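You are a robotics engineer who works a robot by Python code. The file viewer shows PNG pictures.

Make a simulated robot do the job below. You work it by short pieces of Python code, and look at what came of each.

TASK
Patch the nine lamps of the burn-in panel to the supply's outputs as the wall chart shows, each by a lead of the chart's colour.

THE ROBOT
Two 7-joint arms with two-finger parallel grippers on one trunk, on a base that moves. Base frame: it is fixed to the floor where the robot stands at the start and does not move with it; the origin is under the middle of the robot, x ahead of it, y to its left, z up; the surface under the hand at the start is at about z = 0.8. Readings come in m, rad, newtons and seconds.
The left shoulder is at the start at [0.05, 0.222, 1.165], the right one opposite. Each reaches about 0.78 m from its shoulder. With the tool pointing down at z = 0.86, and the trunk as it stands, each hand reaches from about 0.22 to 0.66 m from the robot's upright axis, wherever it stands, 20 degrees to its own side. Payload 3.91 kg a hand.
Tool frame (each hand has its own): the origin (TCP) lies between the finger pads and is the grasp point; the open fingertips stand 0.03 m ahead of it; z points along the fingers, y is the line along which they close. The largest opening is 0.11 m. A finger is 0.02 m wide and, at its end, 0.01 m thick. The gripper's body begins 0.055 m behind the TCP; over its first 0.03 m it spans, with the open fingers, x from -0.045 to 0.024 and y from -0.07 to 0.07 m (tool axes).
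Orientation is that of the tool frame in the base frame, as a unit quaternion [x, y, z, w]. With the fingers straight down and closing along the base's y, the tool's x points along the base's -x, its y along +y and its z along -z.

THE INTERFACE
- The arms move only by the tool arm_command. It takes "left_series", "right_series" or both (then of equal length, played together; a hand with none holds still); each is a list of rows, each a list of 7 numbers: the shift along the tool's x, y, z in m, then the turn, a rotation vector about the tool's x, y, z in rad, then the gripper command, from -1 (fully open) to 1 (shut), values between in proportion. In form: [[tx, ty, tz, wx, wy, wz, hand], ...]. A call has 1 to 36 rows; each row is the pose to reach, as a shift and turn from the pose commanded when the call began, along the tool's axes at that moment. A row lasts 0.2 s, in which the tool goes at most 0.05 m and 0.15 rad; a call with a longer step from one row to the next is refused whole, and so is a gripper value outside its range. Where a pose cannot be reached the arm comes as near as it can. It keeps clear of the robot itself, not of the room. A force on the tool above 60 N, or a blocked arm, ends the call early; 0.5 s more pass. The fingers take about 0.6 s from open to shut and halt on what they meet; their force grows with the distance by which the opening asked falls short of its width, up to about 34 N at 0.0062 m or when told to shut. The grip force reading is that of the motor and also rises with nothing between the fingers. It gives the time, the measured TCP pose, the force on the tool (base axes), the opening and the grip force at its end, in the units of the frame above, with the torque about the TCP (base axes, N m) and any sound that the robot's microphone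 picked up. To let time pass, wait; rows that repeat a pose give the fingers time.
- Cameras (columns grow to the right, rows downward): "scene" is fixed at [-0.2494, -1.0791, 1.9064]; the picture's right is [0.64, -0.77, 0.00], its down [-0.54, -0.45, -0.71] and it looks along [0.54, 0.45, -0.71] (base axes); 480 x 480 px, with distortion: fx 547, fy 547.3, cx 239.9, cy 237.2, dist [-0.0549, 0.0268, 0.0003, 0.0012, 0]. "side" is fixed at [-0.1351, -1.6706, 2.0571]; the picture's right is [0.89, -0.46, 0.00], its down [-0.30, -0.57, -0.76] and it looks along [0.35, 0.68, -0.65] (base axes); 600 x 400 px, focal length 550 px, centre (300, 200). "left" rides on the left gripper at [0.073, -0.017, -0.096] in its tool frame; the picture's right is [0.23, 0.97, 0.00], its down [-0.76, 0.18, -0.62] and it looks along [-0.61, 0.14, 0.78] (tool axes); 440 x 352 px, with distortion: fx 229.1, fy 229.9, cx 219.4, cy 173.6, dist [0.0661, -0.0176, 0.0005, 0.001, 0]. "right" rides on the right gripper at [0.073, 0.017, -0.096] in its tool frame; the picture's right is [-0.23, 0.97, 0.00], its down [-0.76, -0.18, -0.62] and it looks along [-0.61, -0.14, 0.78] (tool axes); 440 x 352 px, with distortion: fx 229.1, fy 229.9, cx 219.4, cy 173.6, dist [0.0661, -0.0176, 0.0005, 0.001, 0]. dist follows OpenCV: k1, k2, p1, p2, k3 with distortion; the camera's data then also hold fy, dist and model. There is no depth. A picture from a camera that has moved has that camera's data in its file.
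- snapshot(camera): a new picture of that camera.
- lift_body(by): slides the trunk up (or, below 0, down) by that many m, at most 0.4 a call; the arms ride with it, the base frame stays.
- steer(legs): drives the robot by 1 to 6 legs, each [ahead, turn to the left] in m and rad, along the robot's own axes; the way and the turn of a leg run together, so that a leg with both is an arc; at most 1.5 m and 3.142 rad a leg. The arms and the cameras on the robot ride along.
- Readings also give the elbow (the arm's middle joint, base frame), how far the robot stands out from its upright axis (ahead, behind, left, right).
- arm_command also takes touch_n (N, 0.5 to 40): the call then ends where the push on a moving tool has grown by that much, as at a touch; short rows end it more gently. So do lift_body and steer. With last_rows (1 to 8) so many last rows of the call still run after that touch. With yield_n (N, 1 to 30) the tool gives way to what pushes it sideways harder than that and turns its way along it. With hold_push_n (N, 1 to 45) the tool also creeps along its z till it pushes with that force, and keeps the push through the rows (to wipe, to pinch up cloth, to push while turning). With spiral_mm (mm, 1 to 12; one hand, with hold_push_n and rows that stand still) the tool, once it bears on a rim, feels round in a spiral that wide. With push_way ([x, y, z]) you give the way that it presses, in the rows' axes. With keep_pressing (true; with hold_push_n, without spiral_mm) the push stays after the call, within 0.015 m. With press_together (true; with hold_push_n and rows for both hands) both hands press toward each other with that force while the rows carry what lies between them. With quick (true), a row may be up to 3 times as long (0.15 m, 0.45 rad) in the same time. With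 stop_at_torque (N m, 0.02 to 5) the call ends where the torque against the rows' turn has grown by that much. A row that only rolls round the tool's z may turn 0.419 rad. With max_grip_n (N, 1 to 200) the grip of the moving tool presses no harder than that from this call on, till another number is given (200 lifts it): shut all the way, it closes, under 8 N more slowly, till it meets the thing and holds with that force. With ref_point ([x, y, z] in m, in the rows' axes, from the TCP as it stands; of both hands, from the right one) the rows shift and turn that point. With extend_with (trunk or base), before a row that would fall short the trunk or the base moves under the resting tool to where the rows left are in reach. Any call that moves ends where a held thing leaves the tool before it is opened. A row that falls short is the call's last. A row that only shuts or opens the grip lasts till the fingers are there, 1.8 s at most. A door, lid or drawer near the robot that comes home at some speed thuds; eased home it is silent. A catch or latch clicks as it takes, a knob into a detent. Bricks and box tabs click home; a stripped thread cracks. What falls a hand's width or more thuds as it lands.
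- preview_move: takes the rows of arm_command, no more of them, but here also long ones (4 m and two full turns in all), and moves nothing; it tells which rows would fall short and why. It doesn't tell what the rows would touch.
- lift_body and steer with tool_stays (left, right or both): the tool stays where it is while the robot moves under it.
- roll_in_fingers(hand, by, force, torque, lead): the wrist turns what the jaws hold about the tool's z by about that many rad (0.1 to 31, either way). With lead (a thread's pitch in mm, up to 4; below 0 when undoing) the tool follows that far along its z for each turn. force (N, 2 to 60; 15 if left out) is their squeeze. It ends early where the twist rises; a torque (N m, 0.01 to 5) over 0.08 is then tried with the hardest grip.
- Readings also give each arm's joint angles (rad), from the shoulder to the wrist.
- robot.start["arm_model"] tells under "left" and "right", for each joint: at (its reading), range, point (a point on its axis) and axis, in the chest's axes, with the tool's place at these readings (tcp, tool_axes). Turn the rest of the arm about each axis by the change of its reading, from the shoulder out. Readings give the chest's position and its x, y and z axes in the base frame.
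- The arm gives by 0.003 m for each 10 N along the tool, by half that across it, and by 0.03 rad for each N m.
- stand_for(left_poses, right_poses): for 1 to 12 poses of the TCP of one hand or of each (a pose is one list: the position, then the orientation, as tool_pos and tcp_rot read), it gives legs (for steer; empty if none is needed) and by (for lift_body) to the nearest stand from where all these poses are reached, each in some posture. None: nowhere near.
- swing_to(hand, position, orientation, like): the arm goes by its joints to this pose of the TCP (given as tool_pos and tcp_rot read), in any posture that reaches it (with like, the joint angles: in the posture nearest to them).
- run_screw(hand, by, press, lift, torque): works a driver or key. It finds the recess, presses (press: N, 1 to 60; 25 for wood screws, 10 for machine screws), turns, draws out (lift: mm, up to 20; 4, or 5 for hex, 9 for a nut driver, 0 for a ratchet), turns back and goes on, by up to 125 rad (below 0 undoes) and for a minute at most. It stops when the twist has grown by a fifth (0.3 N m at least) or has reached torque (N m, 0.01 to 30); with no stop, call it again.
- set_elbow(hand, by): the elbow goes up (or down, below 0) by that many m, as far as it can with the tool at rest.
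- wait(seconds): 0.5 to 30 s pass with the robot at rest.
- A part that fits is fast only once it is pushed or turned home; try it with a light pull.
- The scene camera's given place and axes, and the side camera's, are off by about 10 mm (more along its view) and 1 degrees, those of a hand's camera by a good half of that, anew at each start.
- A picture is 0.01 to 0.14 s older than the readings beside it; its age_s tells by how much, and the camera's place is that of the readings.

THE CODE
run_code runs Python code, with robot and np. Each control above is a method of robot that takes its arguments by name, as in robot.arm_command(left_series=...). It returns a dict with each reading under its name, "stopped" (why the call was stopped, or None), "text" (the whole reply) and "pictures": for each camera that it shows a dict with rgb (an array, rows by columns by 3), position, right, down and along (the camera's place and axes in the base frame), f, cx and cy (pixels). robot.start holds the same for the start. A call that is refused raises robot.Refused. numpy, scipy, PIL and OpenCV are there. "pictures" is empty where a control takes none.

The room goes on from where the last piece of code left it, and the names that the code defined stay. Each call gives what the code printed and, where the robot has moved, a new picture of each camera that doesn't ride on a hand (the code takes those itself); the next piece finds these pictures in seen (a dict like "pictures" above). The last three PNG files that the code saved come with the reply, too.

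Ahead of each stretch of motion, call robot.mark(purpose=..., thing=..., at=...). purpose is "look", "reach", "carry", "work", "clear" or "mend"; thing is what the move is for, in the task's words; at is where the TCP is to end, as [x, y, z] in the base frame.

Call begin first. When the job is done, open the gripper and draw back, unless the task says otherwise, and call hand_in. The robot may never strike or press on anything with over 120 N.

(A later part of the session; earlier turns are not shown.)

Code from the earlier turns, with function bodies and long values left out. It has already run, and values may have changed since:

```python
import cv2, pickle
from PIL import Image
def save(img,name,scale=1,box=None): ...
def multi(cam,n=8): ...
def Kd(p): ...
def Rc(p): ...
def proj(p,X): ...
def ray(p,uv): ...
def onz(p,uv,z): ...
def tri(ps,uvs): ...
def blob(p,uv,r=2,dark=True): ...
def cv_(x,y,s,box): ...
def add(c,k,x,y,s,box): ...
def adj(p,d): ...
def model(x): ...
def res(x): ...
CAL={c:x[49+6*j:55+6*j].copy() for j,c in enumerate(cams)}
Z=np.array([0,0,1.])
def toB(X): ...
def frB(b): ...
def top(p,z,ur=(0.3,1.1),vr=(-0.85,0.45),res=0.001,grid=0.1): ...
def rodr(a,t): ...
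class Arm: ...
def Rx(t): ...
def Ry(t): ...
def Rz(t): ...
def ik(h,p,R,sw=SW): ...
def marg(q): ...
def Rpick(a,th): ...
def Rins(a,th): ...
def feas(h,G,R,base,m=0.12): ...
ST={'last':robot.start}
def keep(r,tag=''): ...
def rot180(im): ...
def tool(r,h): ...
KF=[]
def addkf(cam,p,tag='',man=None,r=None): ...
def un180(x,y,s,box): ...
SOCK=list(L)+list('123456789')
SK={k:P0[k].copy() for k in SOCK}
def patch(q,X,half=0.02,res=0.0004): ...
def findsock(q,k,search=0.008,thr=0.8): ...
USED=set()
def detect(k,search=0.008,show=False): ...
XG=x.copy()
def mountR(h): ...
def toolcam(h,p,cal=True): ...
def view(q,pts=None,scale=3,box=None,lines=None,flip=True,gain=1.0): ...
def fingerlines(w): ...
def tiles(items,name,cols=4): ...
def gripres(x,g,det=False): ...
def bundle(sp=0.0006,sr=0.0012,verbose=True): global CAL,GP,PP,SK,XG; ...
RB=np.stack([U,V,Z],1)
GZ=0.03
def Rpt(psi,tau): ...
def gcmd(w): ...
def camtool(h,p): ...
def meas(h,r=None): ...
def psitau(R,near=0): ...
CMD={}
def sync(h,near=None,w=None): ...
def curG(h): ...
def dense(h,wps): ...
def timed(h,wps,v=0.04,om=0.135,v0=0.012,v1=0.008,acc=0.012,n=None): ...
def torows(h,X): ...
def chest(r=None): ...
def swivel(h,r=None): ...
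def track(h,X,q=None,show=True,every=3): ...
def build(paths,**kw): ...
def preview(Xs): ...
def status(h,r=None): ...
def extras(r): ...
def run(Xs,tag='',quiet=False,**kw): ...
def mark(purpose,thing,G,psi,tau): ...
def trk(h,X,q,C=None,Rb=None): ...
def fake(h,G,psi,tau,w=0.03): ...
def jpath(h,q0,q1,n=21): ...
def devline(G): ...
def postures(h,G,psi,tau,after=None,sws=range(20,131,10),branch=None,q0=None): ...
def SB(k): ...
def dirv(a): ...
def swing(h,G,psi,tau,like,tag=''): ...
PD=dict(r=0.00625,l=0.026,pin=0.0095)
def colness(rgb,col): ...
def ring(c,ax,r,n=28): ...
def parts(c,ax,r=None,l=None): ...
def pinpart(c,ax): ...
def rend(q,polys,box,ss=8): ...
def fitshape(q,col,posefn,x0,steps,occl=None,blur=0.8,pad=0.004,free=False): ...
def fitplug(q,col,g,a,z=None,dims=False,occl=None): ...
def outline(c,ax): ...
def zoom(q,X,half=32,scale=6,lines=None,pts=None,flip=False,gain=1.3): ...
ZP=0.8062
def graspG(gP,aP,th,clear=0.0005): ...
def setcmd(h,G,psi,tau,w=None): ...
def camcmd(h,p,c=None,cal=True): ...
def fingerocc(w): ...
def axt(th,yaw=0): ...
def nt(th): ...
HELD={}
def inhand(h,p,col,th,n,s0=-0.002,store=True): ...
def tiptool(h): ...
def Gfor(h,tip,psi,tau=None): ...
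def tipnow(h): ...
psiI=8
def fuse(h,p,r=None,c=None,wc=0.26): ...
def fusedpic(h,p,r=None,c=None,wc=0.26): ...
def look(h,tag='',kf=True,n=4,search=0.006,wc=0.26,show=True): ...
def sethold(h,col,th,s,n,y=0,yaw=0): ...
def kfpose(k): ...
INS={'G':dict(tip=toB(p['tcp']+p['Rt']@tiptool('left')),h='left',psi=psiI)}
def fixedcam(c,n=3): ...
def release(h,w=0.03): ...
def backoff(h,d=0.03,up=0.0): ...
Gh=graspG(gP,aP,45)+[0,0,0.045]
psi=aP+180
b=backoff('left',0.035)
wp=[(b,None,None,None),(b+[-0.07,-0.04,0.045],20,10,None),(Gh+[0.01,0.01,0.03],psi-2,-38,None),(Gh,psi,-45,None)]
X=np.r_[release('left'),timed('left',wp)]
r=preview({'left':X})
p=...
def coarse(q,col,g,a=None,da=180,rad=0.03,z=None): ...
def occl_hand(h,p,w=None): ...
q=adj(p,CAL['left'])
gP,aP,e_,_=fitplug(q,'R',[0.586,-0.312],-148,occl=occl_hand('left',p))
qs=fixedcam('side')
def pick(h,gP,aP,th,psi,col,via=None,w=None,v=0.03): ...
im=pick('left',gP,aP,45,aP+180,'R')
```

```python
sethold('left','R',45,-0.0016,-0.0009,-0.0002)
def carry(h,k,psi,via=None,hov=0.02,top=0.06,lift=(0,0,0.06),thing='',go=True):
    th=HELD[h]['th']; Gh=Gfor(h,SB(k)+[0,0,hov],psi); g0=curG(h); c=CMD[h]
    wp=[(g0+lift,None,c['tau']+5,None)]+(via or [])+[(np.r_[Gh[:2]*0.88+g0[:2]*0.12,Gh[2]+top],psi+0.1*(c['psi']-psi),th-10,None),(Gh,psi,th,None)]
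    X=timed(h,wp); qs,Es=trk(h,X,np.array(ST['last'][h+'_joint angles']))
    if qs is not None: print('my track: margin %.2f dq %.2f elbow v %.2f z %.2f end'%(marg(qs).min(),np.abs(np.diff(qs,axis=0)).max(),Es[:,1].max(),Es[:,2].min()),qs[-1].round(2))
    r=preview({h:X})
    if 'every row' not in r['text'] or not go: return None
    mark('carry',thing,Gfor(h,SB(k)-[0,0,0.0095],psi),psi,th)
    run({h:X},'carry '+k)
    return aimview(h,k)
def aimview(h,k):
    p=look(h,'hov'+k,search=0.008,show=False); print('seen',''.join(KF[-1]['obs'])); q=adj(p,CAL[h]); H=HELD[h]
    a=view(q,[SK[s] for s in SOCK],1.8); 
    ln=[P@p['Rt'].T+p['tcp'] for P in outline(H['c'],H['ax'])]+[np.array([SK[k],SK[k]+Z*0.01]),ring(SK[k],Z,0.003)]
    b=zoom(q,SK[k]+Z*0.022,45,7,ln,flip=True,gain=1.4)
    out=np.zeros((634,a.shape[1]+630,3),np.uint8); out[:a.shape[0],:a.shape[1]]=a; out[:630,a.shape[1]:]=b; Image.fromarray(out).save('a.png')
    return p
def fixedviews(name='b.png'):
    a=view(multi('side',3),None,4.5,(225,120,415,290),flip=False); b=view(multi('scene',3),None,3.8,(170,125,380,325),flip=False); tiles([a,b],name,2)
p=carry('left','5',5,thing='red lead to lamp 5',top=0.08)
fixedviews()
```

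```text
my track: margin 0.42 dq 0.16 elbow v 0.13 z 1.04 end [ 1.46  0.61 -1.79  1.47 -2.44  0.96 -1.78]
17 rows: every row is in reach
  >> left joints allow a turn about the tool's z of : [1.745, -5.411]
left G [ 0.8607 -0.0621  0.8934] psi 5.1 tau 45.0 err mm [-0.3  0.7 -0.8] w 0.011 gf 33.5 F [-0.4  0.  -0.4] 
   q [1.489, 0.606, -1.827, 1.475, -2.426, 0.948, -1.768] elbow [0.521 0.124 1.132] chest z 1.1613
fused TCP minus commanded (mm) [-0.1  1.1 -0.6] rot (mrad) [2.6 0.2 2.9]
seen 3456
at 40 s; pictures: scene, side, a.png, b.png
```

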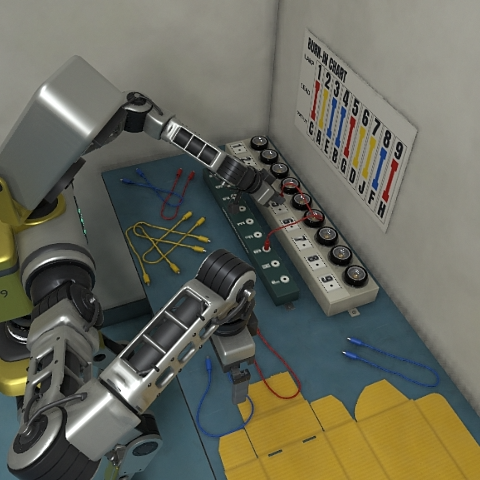

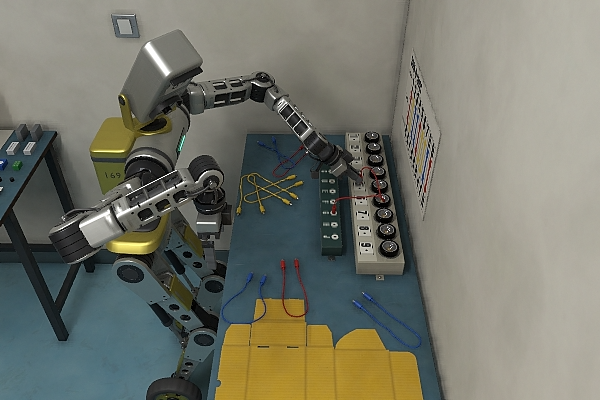

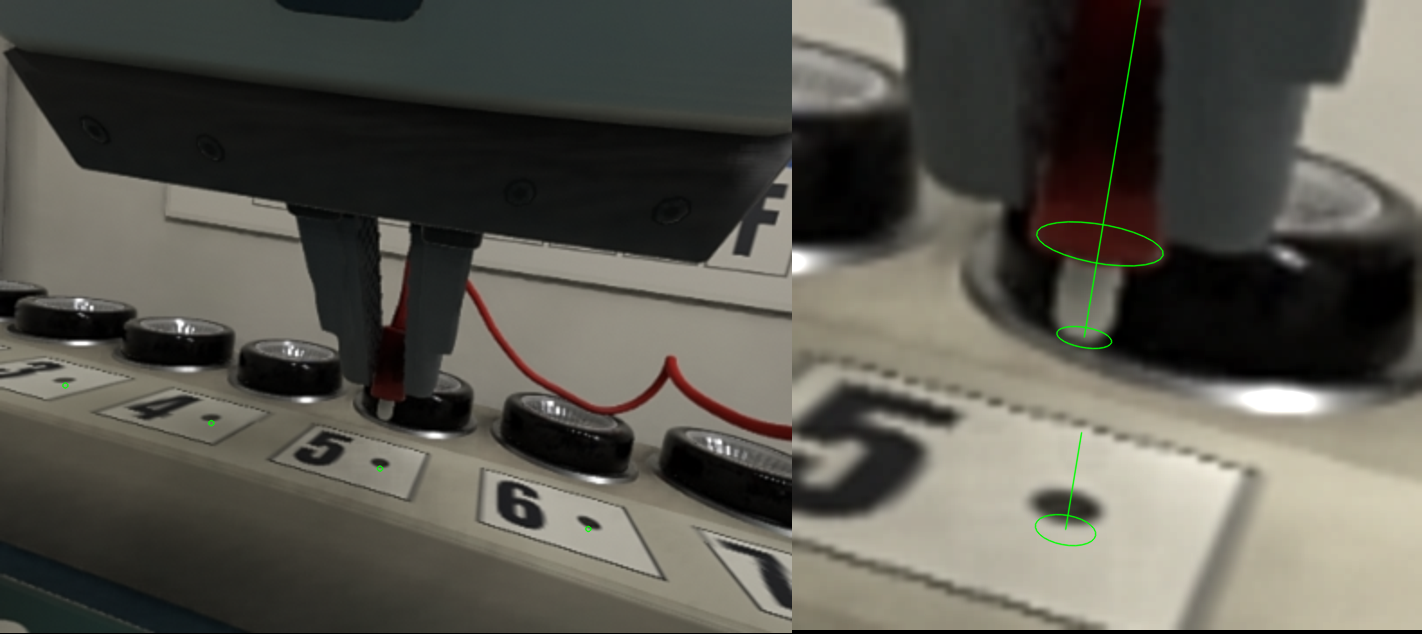

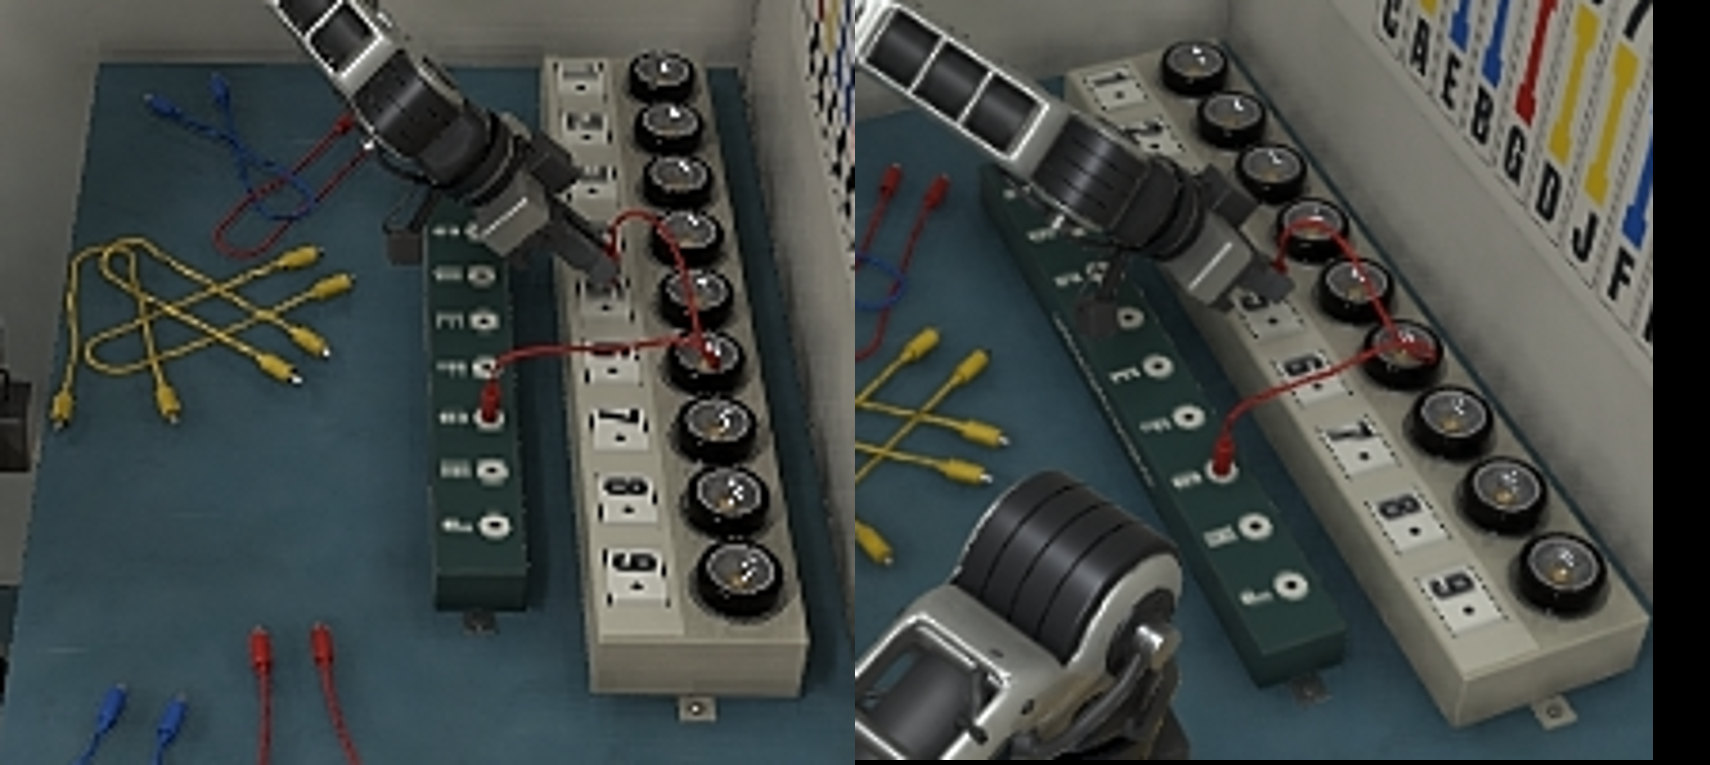

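```python
_grip0=gripres
def gripres(x,g,det=False):
    r=_grip0(x,g,det); P=model(x)
    for k,I in INS.items():
        e=toB(P[k])-(I['tip']+[0,0,PD['pin']]); r+=list(e/[0.0006,0.0005,0.0005])
        if det: print('ins',k,(e*1000).round(1))
    return r
bundle(0.0005,0.0012,verbose=False); detect(KF[-1],0.006); bundle(0.0005,0.0012)
q,pt,Rt=kfpose(KF[-1]); tip=toB(pt+Rt@tiptool('left')); d=SB('5')-tip; print('tip',tip,'to socket mm',d*1000)
```

```text
scene start 34 rms 0.21 worst Y2a 0.9 
side start 37 rms 0.22 worst B1a 0.91 
right start 32 rms 0.3 worst B1a 1.51 [ 0.3 -0.2  0.1  0.5  0.5 -0.3]
left start 12 rms 0.6 worst B1a 2.48 [ 0.  -0.1 -0.3  0.2 -0.9  0.1]
left stand 26 rms 0.2 worst R1b 0.87 [ 0.4  0.1 -0.4 -0.1  1.2  0.6]
right stand 7 rms 0.24 worst B3b 0.53 [ 0.   0.1  0.  -0.4  0.1  0.1]
left hovR2a 6 rms 0.23 worst R2b 0.54 [-0.5  0.4  0.1 -0.6 -0.5 -0.2]
left hovG 10 rms 0.09 worst G 0.29 [-0.1 -0.1 -0.1  0.1 -0.1 -0.6]
left hov5 4 rms 0.05 worst 3 0.11 [ 0.2 -0.8  0.3  0.6 -0.1 -0.3]
left [-0.1  0.1  0.1 -0.5  0.2  0.3  0.2  0.3] [ 0.1  0.2 -0.3  0.1 -0.1 -0.3 -0.3 -0.2]
right [-0.  -0.2  0.3 -0.2 -0.4 -0.   0.1  0.4] [-0.4  0.3  0.2 -0.   0.1 -0.2]
ins G [-0.2 -0.6 -0.5]
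E [ 0.7694 -0.063   0.8399] 5 [ 0.8616 -0.0628  0.8551] pitch 0.05608 0.07414 ang -0.4897 -0.4894 zt 0.7994
sd [0.0013 0.0005 0.0003 0.0004 0.0001 0.0005 0.0004 0.0004 0.0001 0.0005 0.0014]
[[-0.0004 -0.0017  0.0155 -0.013   0.0277 -0.0173]
 [-0.0011 -0.0012  0.0087 -0.0049  0.0043 -0.0059]
 [-0.006  -0.0039  0.0126 -0.0023  0.0032 -0.004 ]
 [-0.0002 -0.003  -0.0083 -0.005  -0.0061 -0.0029]] [ 0.0097  0.0557  0.03    0.0234 -0.0639  0.0458  0.0252]
tip [ 0.8619 -0.0617  0.872 ] to socket mm [ -0.2775  -1.0368 -16.8984]
at 40 s; pictures: none, as the robot has not moved
```

```python
def aim(h,k,refit=True):
    if refit and KF[-1]['obs']:
        bundle(0.0005,0.0012,verbose=False); q,pt,Rt=kfpose(KF[-1]); print('frame offset',(XG[80+6*KF[-1]['i']:][:6]*1000).round(1))
    else: pt,Rt=KF[-1]['p']['tcp'],KF[-1]['p']['Rt']
    tip=toB(pt+Rt@tiptool(h)); d=SB(k)-tip; print('to socket mm',(d*1000).round(1))
    return curG(h)+d
def depth(h,k):
    p=fusedpic(h,multi(h,3),wc=0); tip=toB(p['tcp']+p['Rt']@tiptool(h)); return (SB(k)[2]-tip[2])*1000,tip,p
def seatview(h,p,name='a.png'):
    H=HELD[h]; im=zoom(toolcam(h,p),H['c']+H['ax']*0.012,40,6,outline(H['c'],H['ax'])[:2],flip=True,gain=1.8)
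    if name: save(im,name)
    return im
def insert(h,k,G0,thing='',tn=15,pull=True):
    c=CMD[h]; psi,tau=c['psi'],c['tau']; z0=curG(h)[2]-G0[2]
    zs=[z for z in [0.03,0.024,0.018,0.0125,0.008,0.0045] if z<z0-0.003]+list(np.arange(0.002,-0.0141,-0.0016))+[-0.014,-0.014]
    mark('work',thing,G0-[0,0,0.0095],psi,tau)
    r=run({h:np.array([np.r_[G0+[0,0,z],psi,tau,0.0] for z in zs])},'insert '+k,quiet=True,touch_n=tn)
    d,tip,p=depth(h,k); print('depth %.1f'%d,'F',toB(r[h+'_ft_force']).round(1),'w',r[h+'_grip_width'])
    if r['stopped']: setcmd(h,G0-[0,0,d/1000],psi,tau)
    else: setcmd(h,G0-[0,0,0.014],psi,tau)
    snap='snap' in str(r.get('heard','')) or 'click' in str(r.get('heard',''))
    if not(snap and d>8.3) : print('NOT HOME'); seatview(h,p); return False
    return pulltest(h,k,G0,d) if pull else True
def pulltest(h,k,G0,d):
    c=CMD[h]; psi,tau=c['psi'],c['tau']; zs=-d/1000+np.array([-0.001,0.001,0.002,0.002,0.002])
    r=run({h:np.array([np.r_[G0+[0,0,z],psi,tau,0.0] for z in zs])},'pull '+k,quiet=True)
    d2,tip,p=depth(h,k); F=toB(r[h+'_mean force']); print('after pull: depth %.1f'%d2,'F',F.round(1),'tip-socket',((tip-SB(k))*1000).round(1))
    seatview(h,p); ok=d2>8.3 and F[2]<-0.7
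    if ok: USED.add(k); INS[k]=dict(tip=tip,h=h,psi=psi)
    print('HOLDS' if ok else 'CHECK'); return ok
_ex=extras
def extras(r):
    _ex({k:v for k,v in r.items() if 'mean force' not in k and 'joints allow' not in k and not k.startswith('stopped in row')})
G0=curG('left')+d
ok=insert('left','5',G0,'red lead into lamp 5')
```

```text
>> heard : snap
depth 8.9 F [-3.6  2.3  8.2] w 0.011
after pull: depth 8.5 F [ 0.9 -0.7 -3.6] tip-socket [ 0.  -0.3 -8.5]
HOLDS
at 45 s; pictures: scene, side, a.png
```

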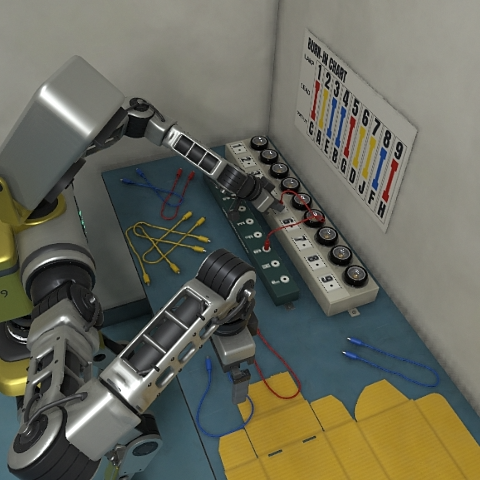

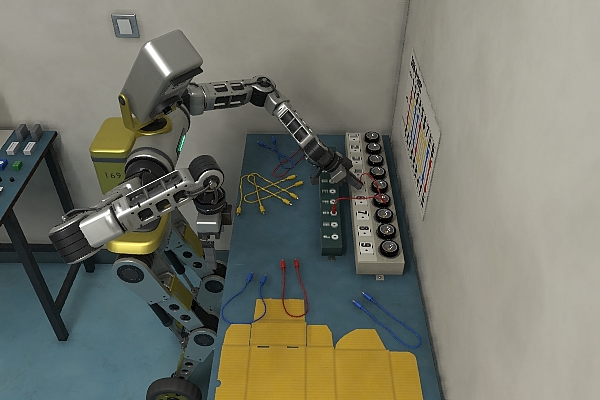

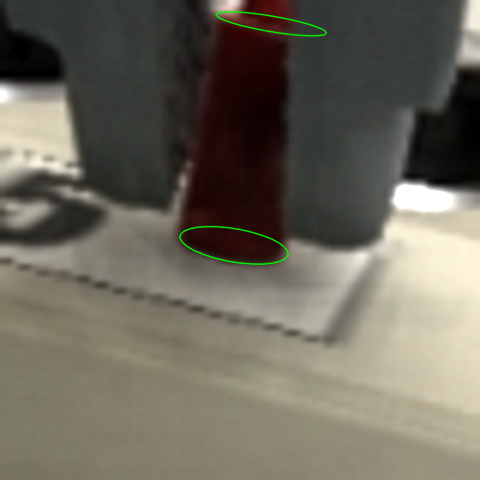

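```python
PD['pin']=0.009
def tohover(h,gP,aP,th,psi,col,thing,via=None,hov=0.045,go=True,rel=True,w=0.03,back=0.035):
    Gh=graspG(gP,aP,th)+[0,0,hov]; c=CMD[h]; wp=[]; X0=np.zeros((0,6))
    if rel:
        b=backoff(h,back); X0=release(h,w); wp=[(b,None,None,None)]
        if via is None: via=[(np.r_[b[:2]*0.6+Gh[:2]*0.4,max(b[2]+0.05,0.96)],c['psi']+0.3*(psi-c['psi']),c['tau']+0.3*(th-90-c['tau']),None)]
    w0=c['w']; c['w']=w
    wp+=(via or [])+[(Gh+[0,0,0.03],psi,th-90,None),(Gh,psi,th-90,None)]
    X=np.r_[X0,timed(h,wp)]; c['w']=w0
    qs,Es=trk(h,X,np.array(ST['last'][h+'_joint angles']))
    if qs is not None: print('my track: margin %.2f dq %.2f elbow v %.2f z %.2f end'%(marg(qs).min(),np.abs(np.diff(qs,axis=0)).max(),Es[:,1].max(),Es[:,2].min()),qs[-1].round(2))
    r=preview({h:X})
    if 'every row' not in r['text'] or not go: return None
    mark('reach',thing,graspG(gP,aP,th),psi,th-90)
    run({h:X},'hover')
    return seeplug(h,gP,aP,col)
def seeplug(h,gP,aP,col,name='a.png'):
    p=look(h,kf=False); q=adj(p,CAL[h])
    g1,a1,e1=coarse(q,col,gP,aP,16,0.008)
    g2,a2,e2,_=fitplug(q,col,g1,a1,occl=occl_hand(h,p)); print('plug',g2,'heading %.1f err %.3f'%(a2,e2),'moved mm',((g2-gP)*1000).round(1))
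    save(view(q,None,2.2,(0,0,440,260),outline(frB(g2),RB@dirv(a2))[:3],flip=False,gain=1.2),name)
    return g2,a2,e2
qs=fixedcam('side'); print(coarse(qs,'Y',toB(PP['Y1b']),-78,30,0.01))
gP=toB(PP['Y1b']); gP[2]=ZP
res_=tohover('left',gP,-78,45,102,'Y','yellow lead for lamp 7')
fixedviews()
```

```text
(array([ 0.5296, -0.1273,  0.8062]), np.float64(-80.0), np.float32(0.24840863))
my track: margin 0.18 dq 0.18 elbow v 0.25 z 1.13 end [ 1.54  1.24 -2.18  2.27 -1.61  0.35 -0.54]
24 rows: every row is in reach
left G [ 0.5295 -0.1277  0.8518] psi 101.8 tau -45.0 err mm [-0.4  0.5 -0.8] w 0.03 gf 0.0 F [ 0.4  0.2 -0.1] 
   q [0.946, 1.279, -1.531, 2.26, -1.669, 0.539, -0.569] elbow [0.351 0.253 1.1  ] chest z 1.1627
fused TCP minus commanded (mm) [-0.3  0.3 -0.5] rot (mrad) [-0.4 -0.4 -1.7]
plug [ 0.5291 -0.126   0.8062] heading -74.3 err 0.116 moved mm [-0.4  0.3  0. ]
at 51 s; pictures: scene, side, a.png, b.png
```

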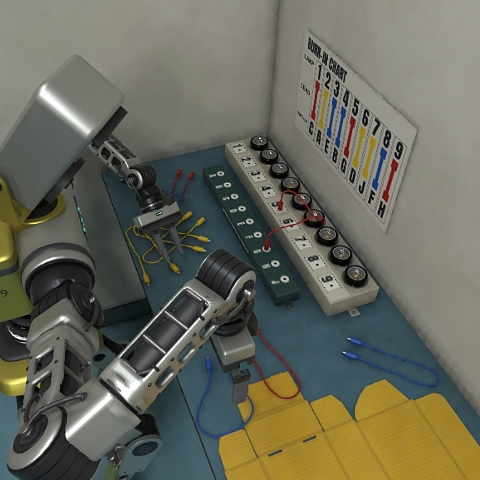

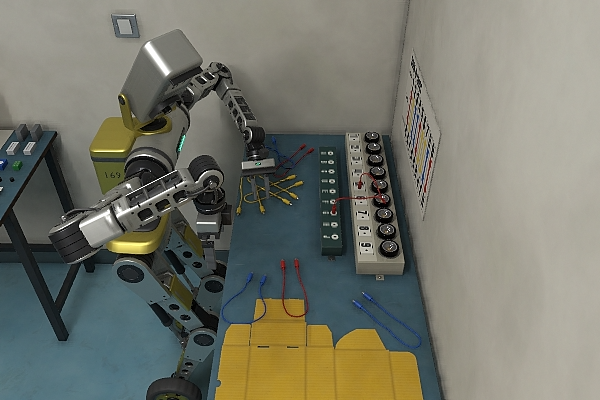

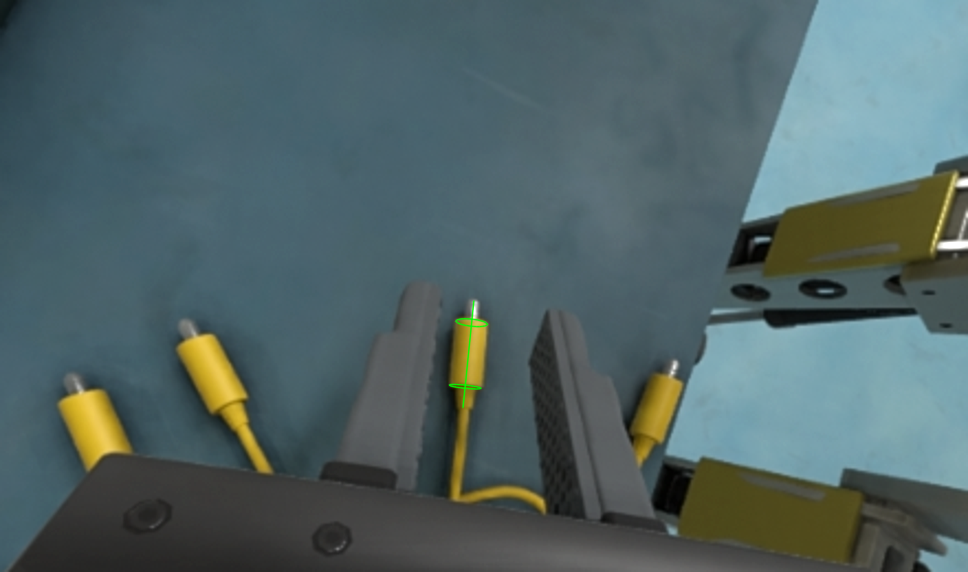

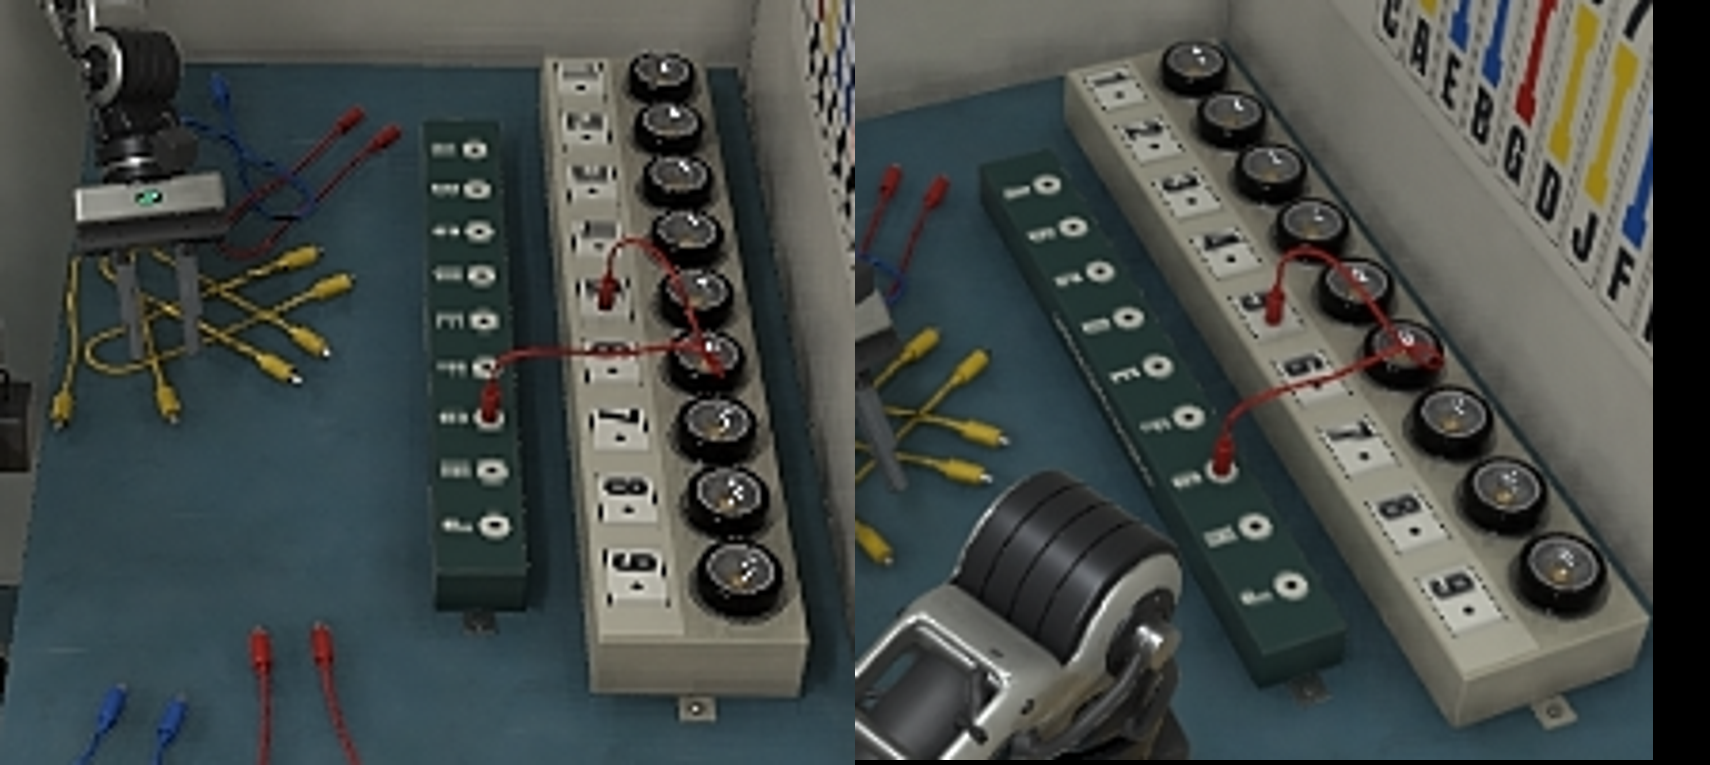

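```python
gP,aP,_=res_
im=pick('left',gP,aP,45,aP+180,'Y'); save(im,'a.png',0.6)
def fixn(h):
    "if the tips bore on the bench, their height is known"
    H=HELD[h]; F=ST['last'].get(h+'_mean force',[0,0,0])[2]; nb=PD['r']-0.01*np.cos(np.radians(H['th']))
    n=nb if F>1.0 else min(H['n'],nb)*0.7+0.3*(nb-0.0003)
    sethold(h,H['col'],H['th'],H['s'],n,float(np.clip(H['y'],-0.0003,0.0003))); print('Fz %.1f n %.1f'%(F,n*1e3))
fixn('left')
def path(h,wp,go=False,tag='',**kw):
    X=timed(h,wp,**kw); qs,Es=trk(h,X,np.array(ST['last'][h+'_joint angles']))
    if qs is not None: print('my track: margin %.2f dq %.2f elbow v %.2f z %.2f end'%(marg(qs).min(),np.abs(np.diff(qs,axis=0)).max(),Es[:,1].max(),Es[:,2].min()),qs[-1].round(2))
    else: print('my track: out of reach')
    r=preview({h:X}); ok='every row' in r['text']
    if ok and go: run({h:X},tag)
    return ok
wp=[([0.55,-0.115,0.90],95,-45,None),([0.585,-0.09,1.08],75,-42,None),([0.59,-0.10,1.29],60,-35,None)]
path('left',wp,v=0.03)
```

```text
7 rows: every row is in reach
left G [ 0.5288 -0.1273  0.8061] psi 105.5 tau -45.2 err mm [-0.8  0.7 -1.6] w 0.0115 gf 33.9 F [-2.   1.2  3.7] 
   q [0.841, 1.229, -1.571, 2.185, -1.85, 0.422, -0.466] elbow [0.356 0.25  1.083] chest z 1.1627
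fused TCP minus commanded (mm) [-0.5  1.  -0.9] rot (mrad) [-1.8 -0.2 -2.2]
in hand: s -0.8 y 0.1 mm yaw -1.1  err 0.131  n -0.5
Fz 4.0 n -0.9
my track: margin 0.01 dq 0.18 elbow v 0.25 z 1.09 end [ 2.09  0.68 -1.31  1.25 -0.65  2.   -1.01]
18 rows: every row is in reach
at 53 s; pictures: scene, side, a.png
```

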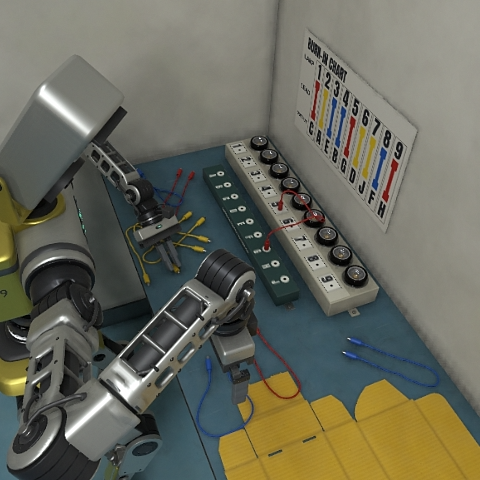

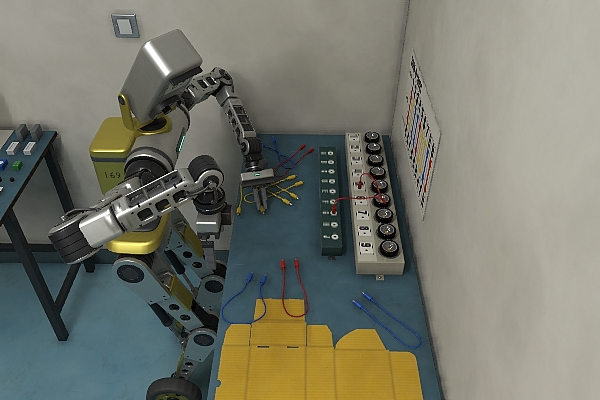

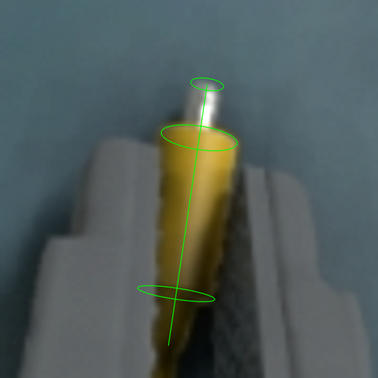

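```python
wp=[([0.55,-0.115,0.90],100,-45,None),([0.585,-0.09,1.08],95,-45,None),([0.59,-0.11,1.29],90,-45,None)]
if path('left',wp,v=0.03):
    mark('carry','yellow lead out of the heap',wp[-1][0],90,-45)
    path('left',wp,True,'lift Y1',v=0.03)
def widev(name='b.png'):
    a=view(multi('side',3),None,3.6,(200,20,420,290),flip=False); b=view(multi('scene',3),None,3.0,(90,10,330,334),flip=False); tiles([a,b],name,2)
widev()
```

```text
my track: margin 0.26 dq 0.14 elbow v 0.26 z 1.10 end [ 1.78  0.82 -0.83  1.59 -0.89  1.75 -0.38]
18 rows: every row is in reach
my track: margin 0.26 dq 0.14 elbow v 0.26 z 1.10 end [ 1.78  0.82 -0.83  1.59 -0.89  1.75 -0.38]
18 rows: every row is in reach
left G [ 0.5925 -0.1099  1.2921] psi 90.3 tau -44.8 err mm [2.4 0.1 2.2] w 0.0114 gf 34.3 F [ 0.2 -0.7 -0.3] 
   q [1.906, 0.878, -1.026, 1.587, -0.81, 1.672, -0.449] elbow [0.457 0.194 1.239] chest z 1.164
at 57 s; pictures: scene, side, b.png
```

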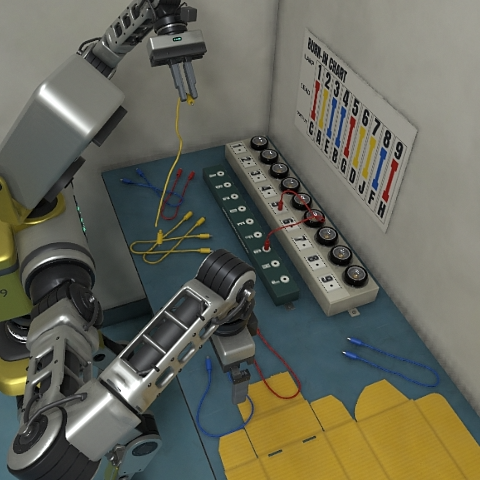

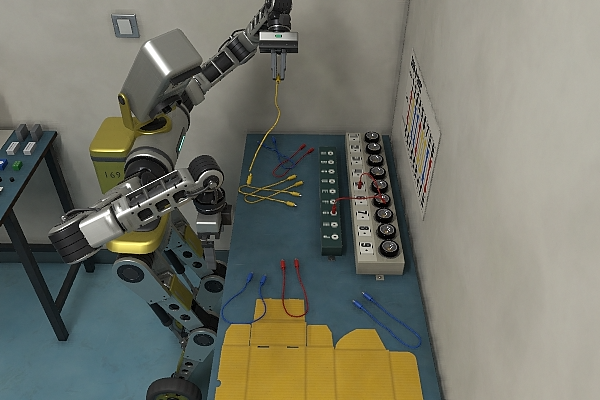

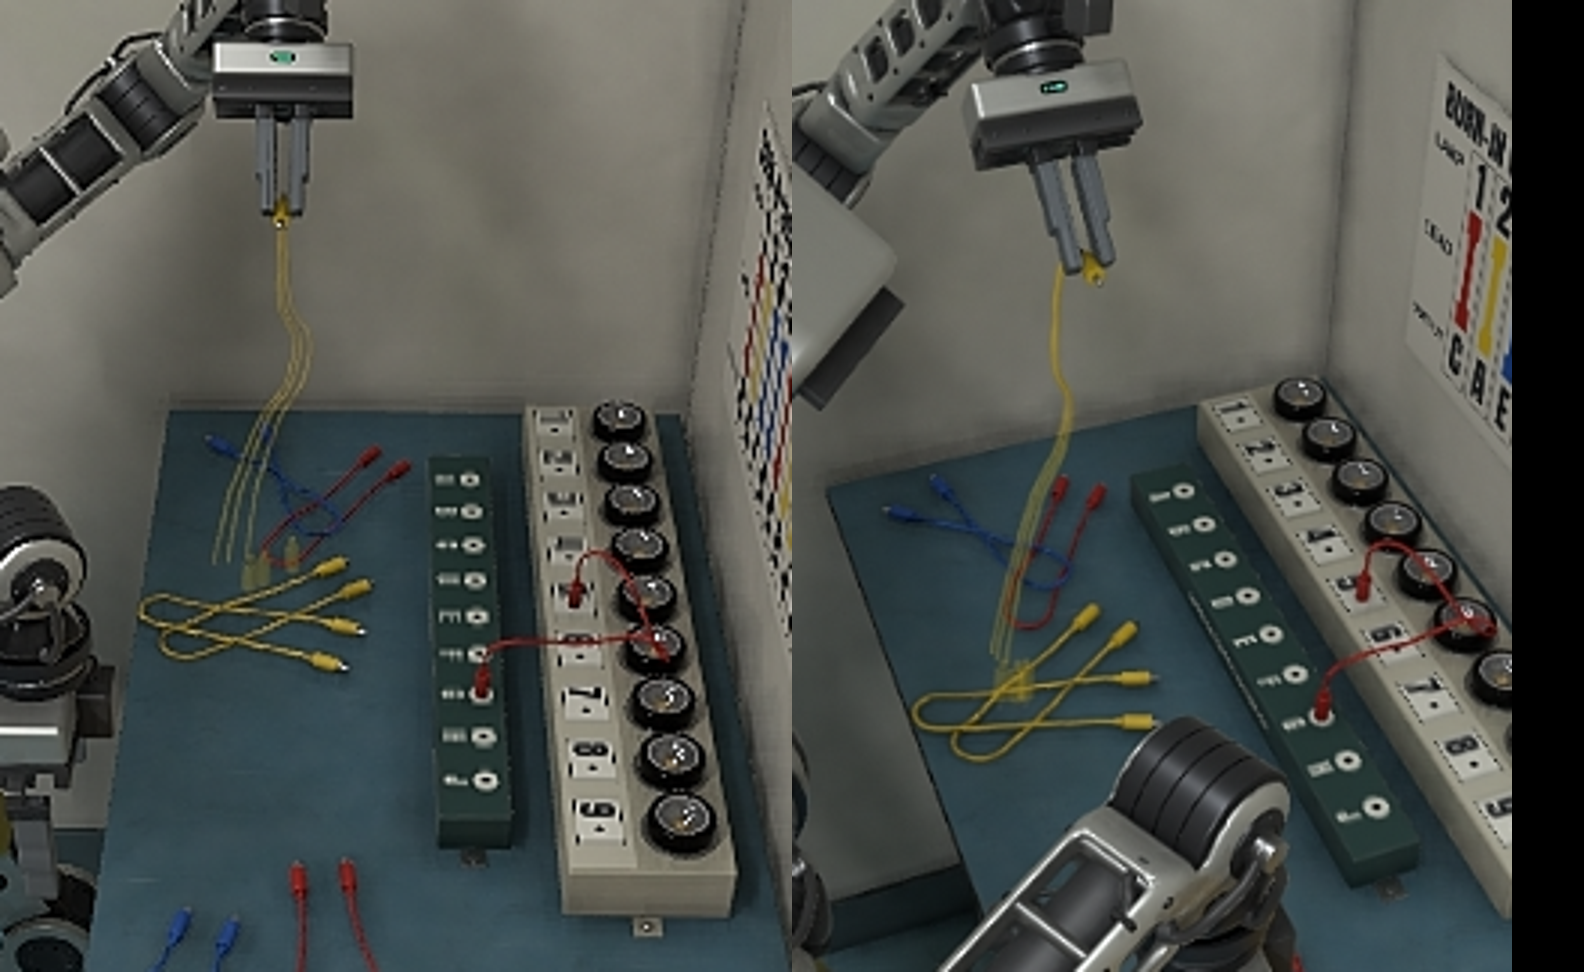

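```python
a=fixedcam('side',1); b=fixedcam('scene',1)
ln=[frB(np.array([[0.59,-0.07,z] for z in (0.8,0.85,0.9,0.95,1.0)]))]
tiles([view(a,list(ln[0]),5,(225,100,325,230),flip=False),view(b,list(ln[0]),4,(110,130,230,292),flip=False)],'a.png',2)
print(robot.snapshot(camera='side')['text'])
```

```text
taken
at 61 s; pictures: a.png
```

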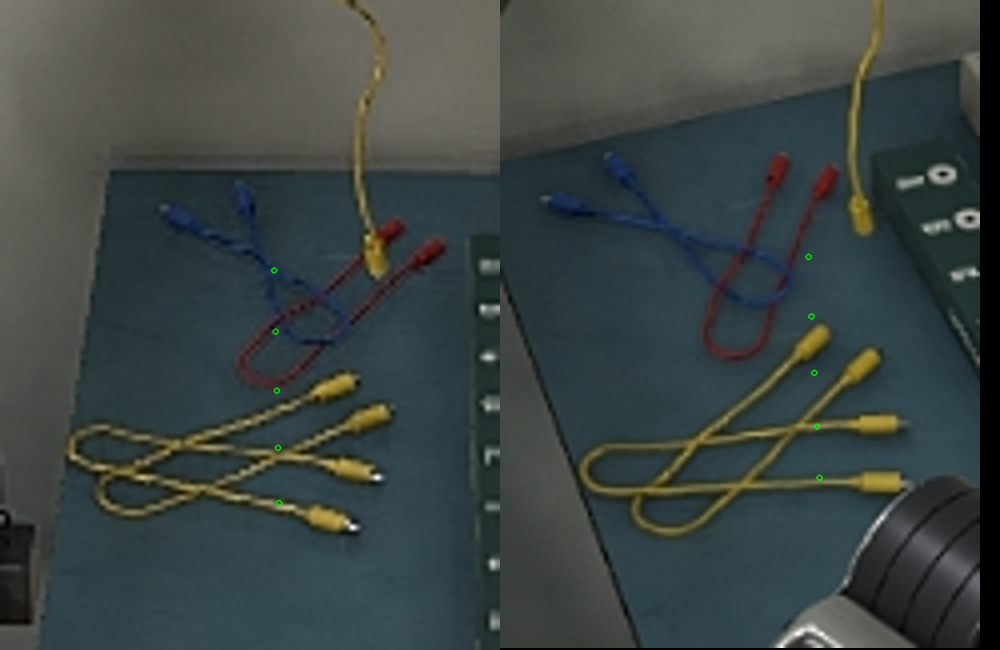

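```python
print(toB(tri([a,b],[cv_(375,257,5,(225,100)),cv_(362,215,4,(110,130))])))
psiI=12; Gh=Gfor('left',SB('J')+[0,0,0.02],psiI)
X1=timed('left',[([0.56,-0.255,1.235],85,-45,None)],v=0.032,v0=0.012,v1=0.012)
X2=np.array([np.r_[0.56,-0.255,z,85,-45,0.0] for z in np.arange(1.226,1.145,-0.008)])
X3=timed(fake('left',X2[-1,:3],85,-45,0.0),[([0.63,-0.31,1.06],60,-20,None),(Gh+[-0.02,-0.005,0.06],psiI+6,35,None),(Gh,psiI,45,None)],v0=0.01)
X=np.r_[X1,X2,X3]; print(len(X1),len(X2),len(X3))
qs,Es=trk('left',X,np.array(ST['last']['left_joint angles'])); print(marg(qs).min(),qs[-1])
r=preview({'left':X})
if 'every row' in r['text'] and len(X)<=36:
    mark('carry','yellow lead to output J',Gfor('left',SB('J')-[0,0,0.009],psiI),psiI,45)
    run({'left':X},'carry J'); p=aimview('left','J'); fixedviews()
```

```text
[0.6547 0.0153 0.9491]
6 11 18
0.3064547359208694 [ 1.6342 -0.095  -2.0991  1.3642 -2.2195  1.2498 -1.1706]
35 rows: every row is in reach
left G [ 0.7714 -0.2882  0.8809] psi 11.8 tau 45.2 err mm [ 2.  -0.5  0.1] w 0.0114 gf 34.0 F [ 0.1  0.9 -0.1] 
   q [1.641, -0.094, -2.098, 1.367, -2.215, 1.248, -1.175] elbow [ 0.554 -0.074  1.172] chest z 1.1604
fused TCP minus commanded (mm) [ 1.2 -0.2 -0.3] rot (mrad) [-0.1 -1.9 -1.8]
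seen FHJ79
at 73 s; pictures: scene, side, a.png, b.png
```

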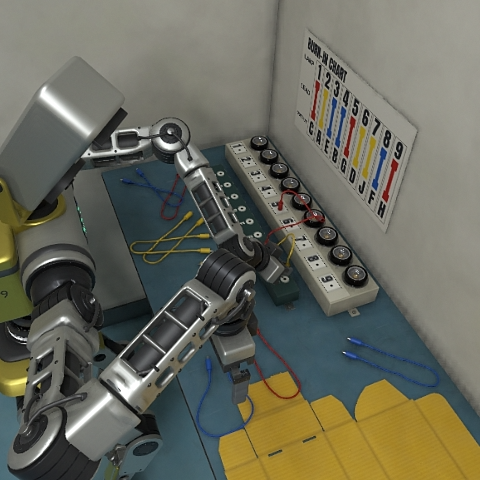

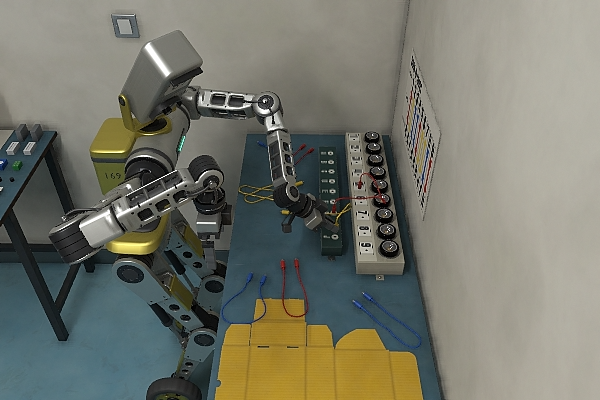

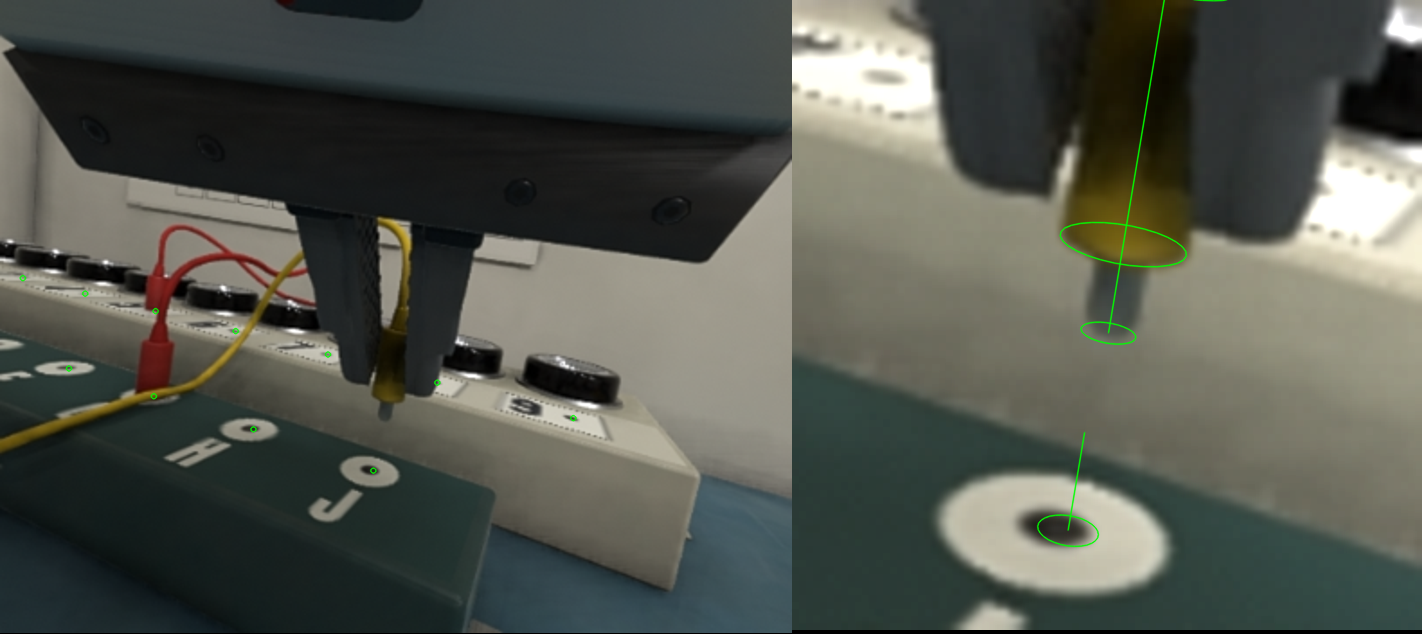

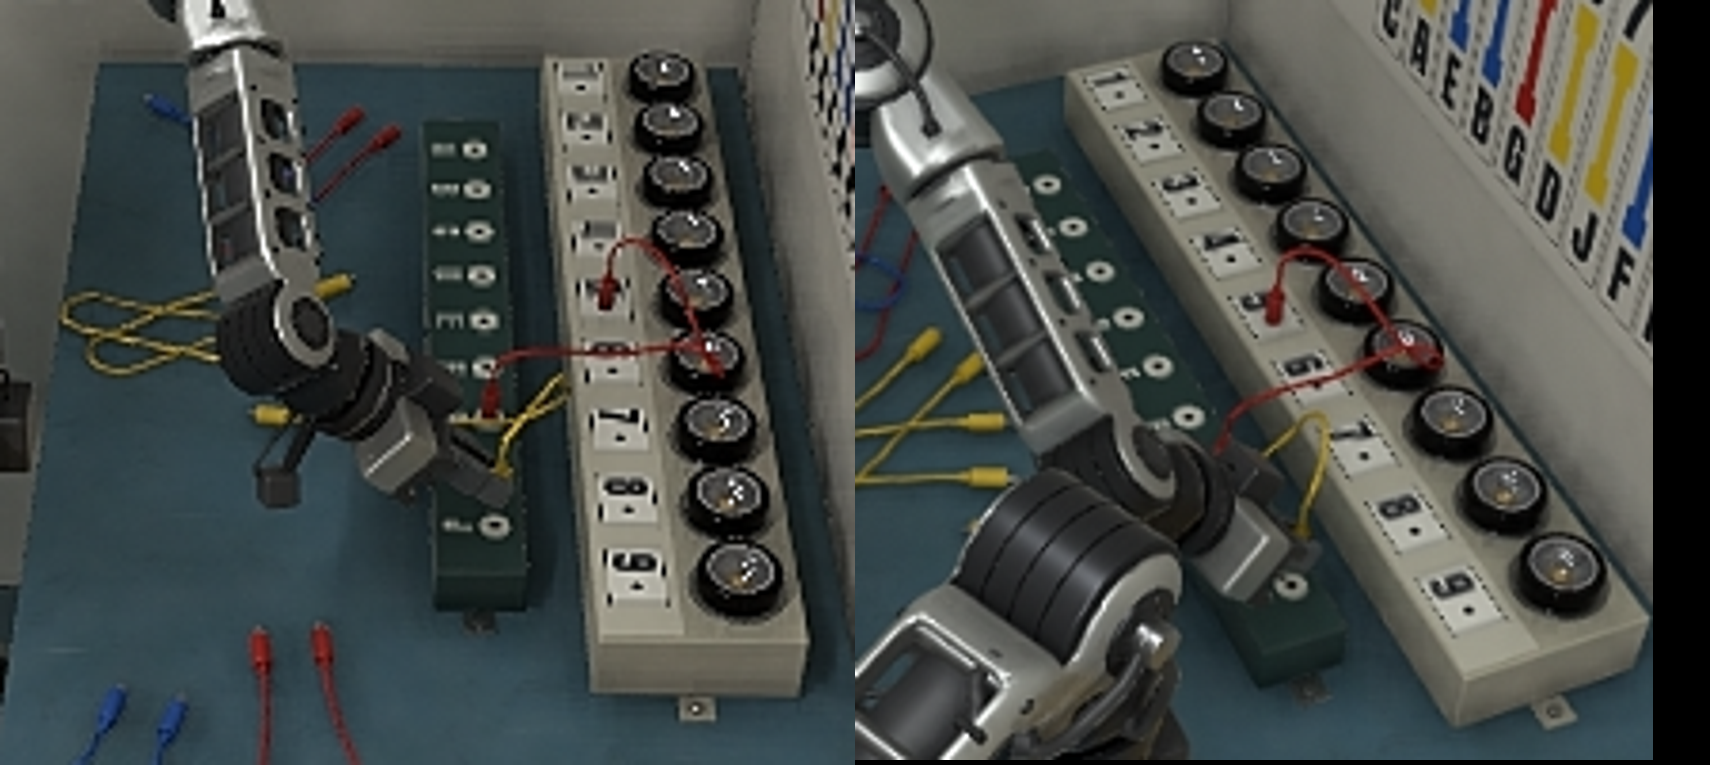

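```python
HELD['left'].update(); H=HELD['left']; sethold('left','Y',45,H['s'],H['n'],-0.0002)
G0=aim('left','J')
ok=insert('left','J',G0,'yellow lead into output J')
qs=fixedcam('side'); gP,aP,e_=coarse(qs,'Y',[0.60,-0.15],180,50,0.03); print(gP,aP,e_)
save(top(qs,ZP,(0.42,0.92),(-0.45,0.15),0.0006,0.05),'b.png')
```

```text
frame offset [-0.9 -0.1  0.1  0.1 -0.6 -0.8]
to socket mm [ -1.9   1.7 -19.7]
  >> heard : snap
depth 9.4 F [-0.2 -1.1  8.6] w 0.0114
after pull: depth 9.7 F [ 2.4 -1.5 -1.4] tip-socket [-0.2  0.2 -9.7]
HOLDS
[ 0.635  -0.115   0.8062] 206.0 0.42507124
at 77 s; pictures: scene, side, a.png, b.png
```

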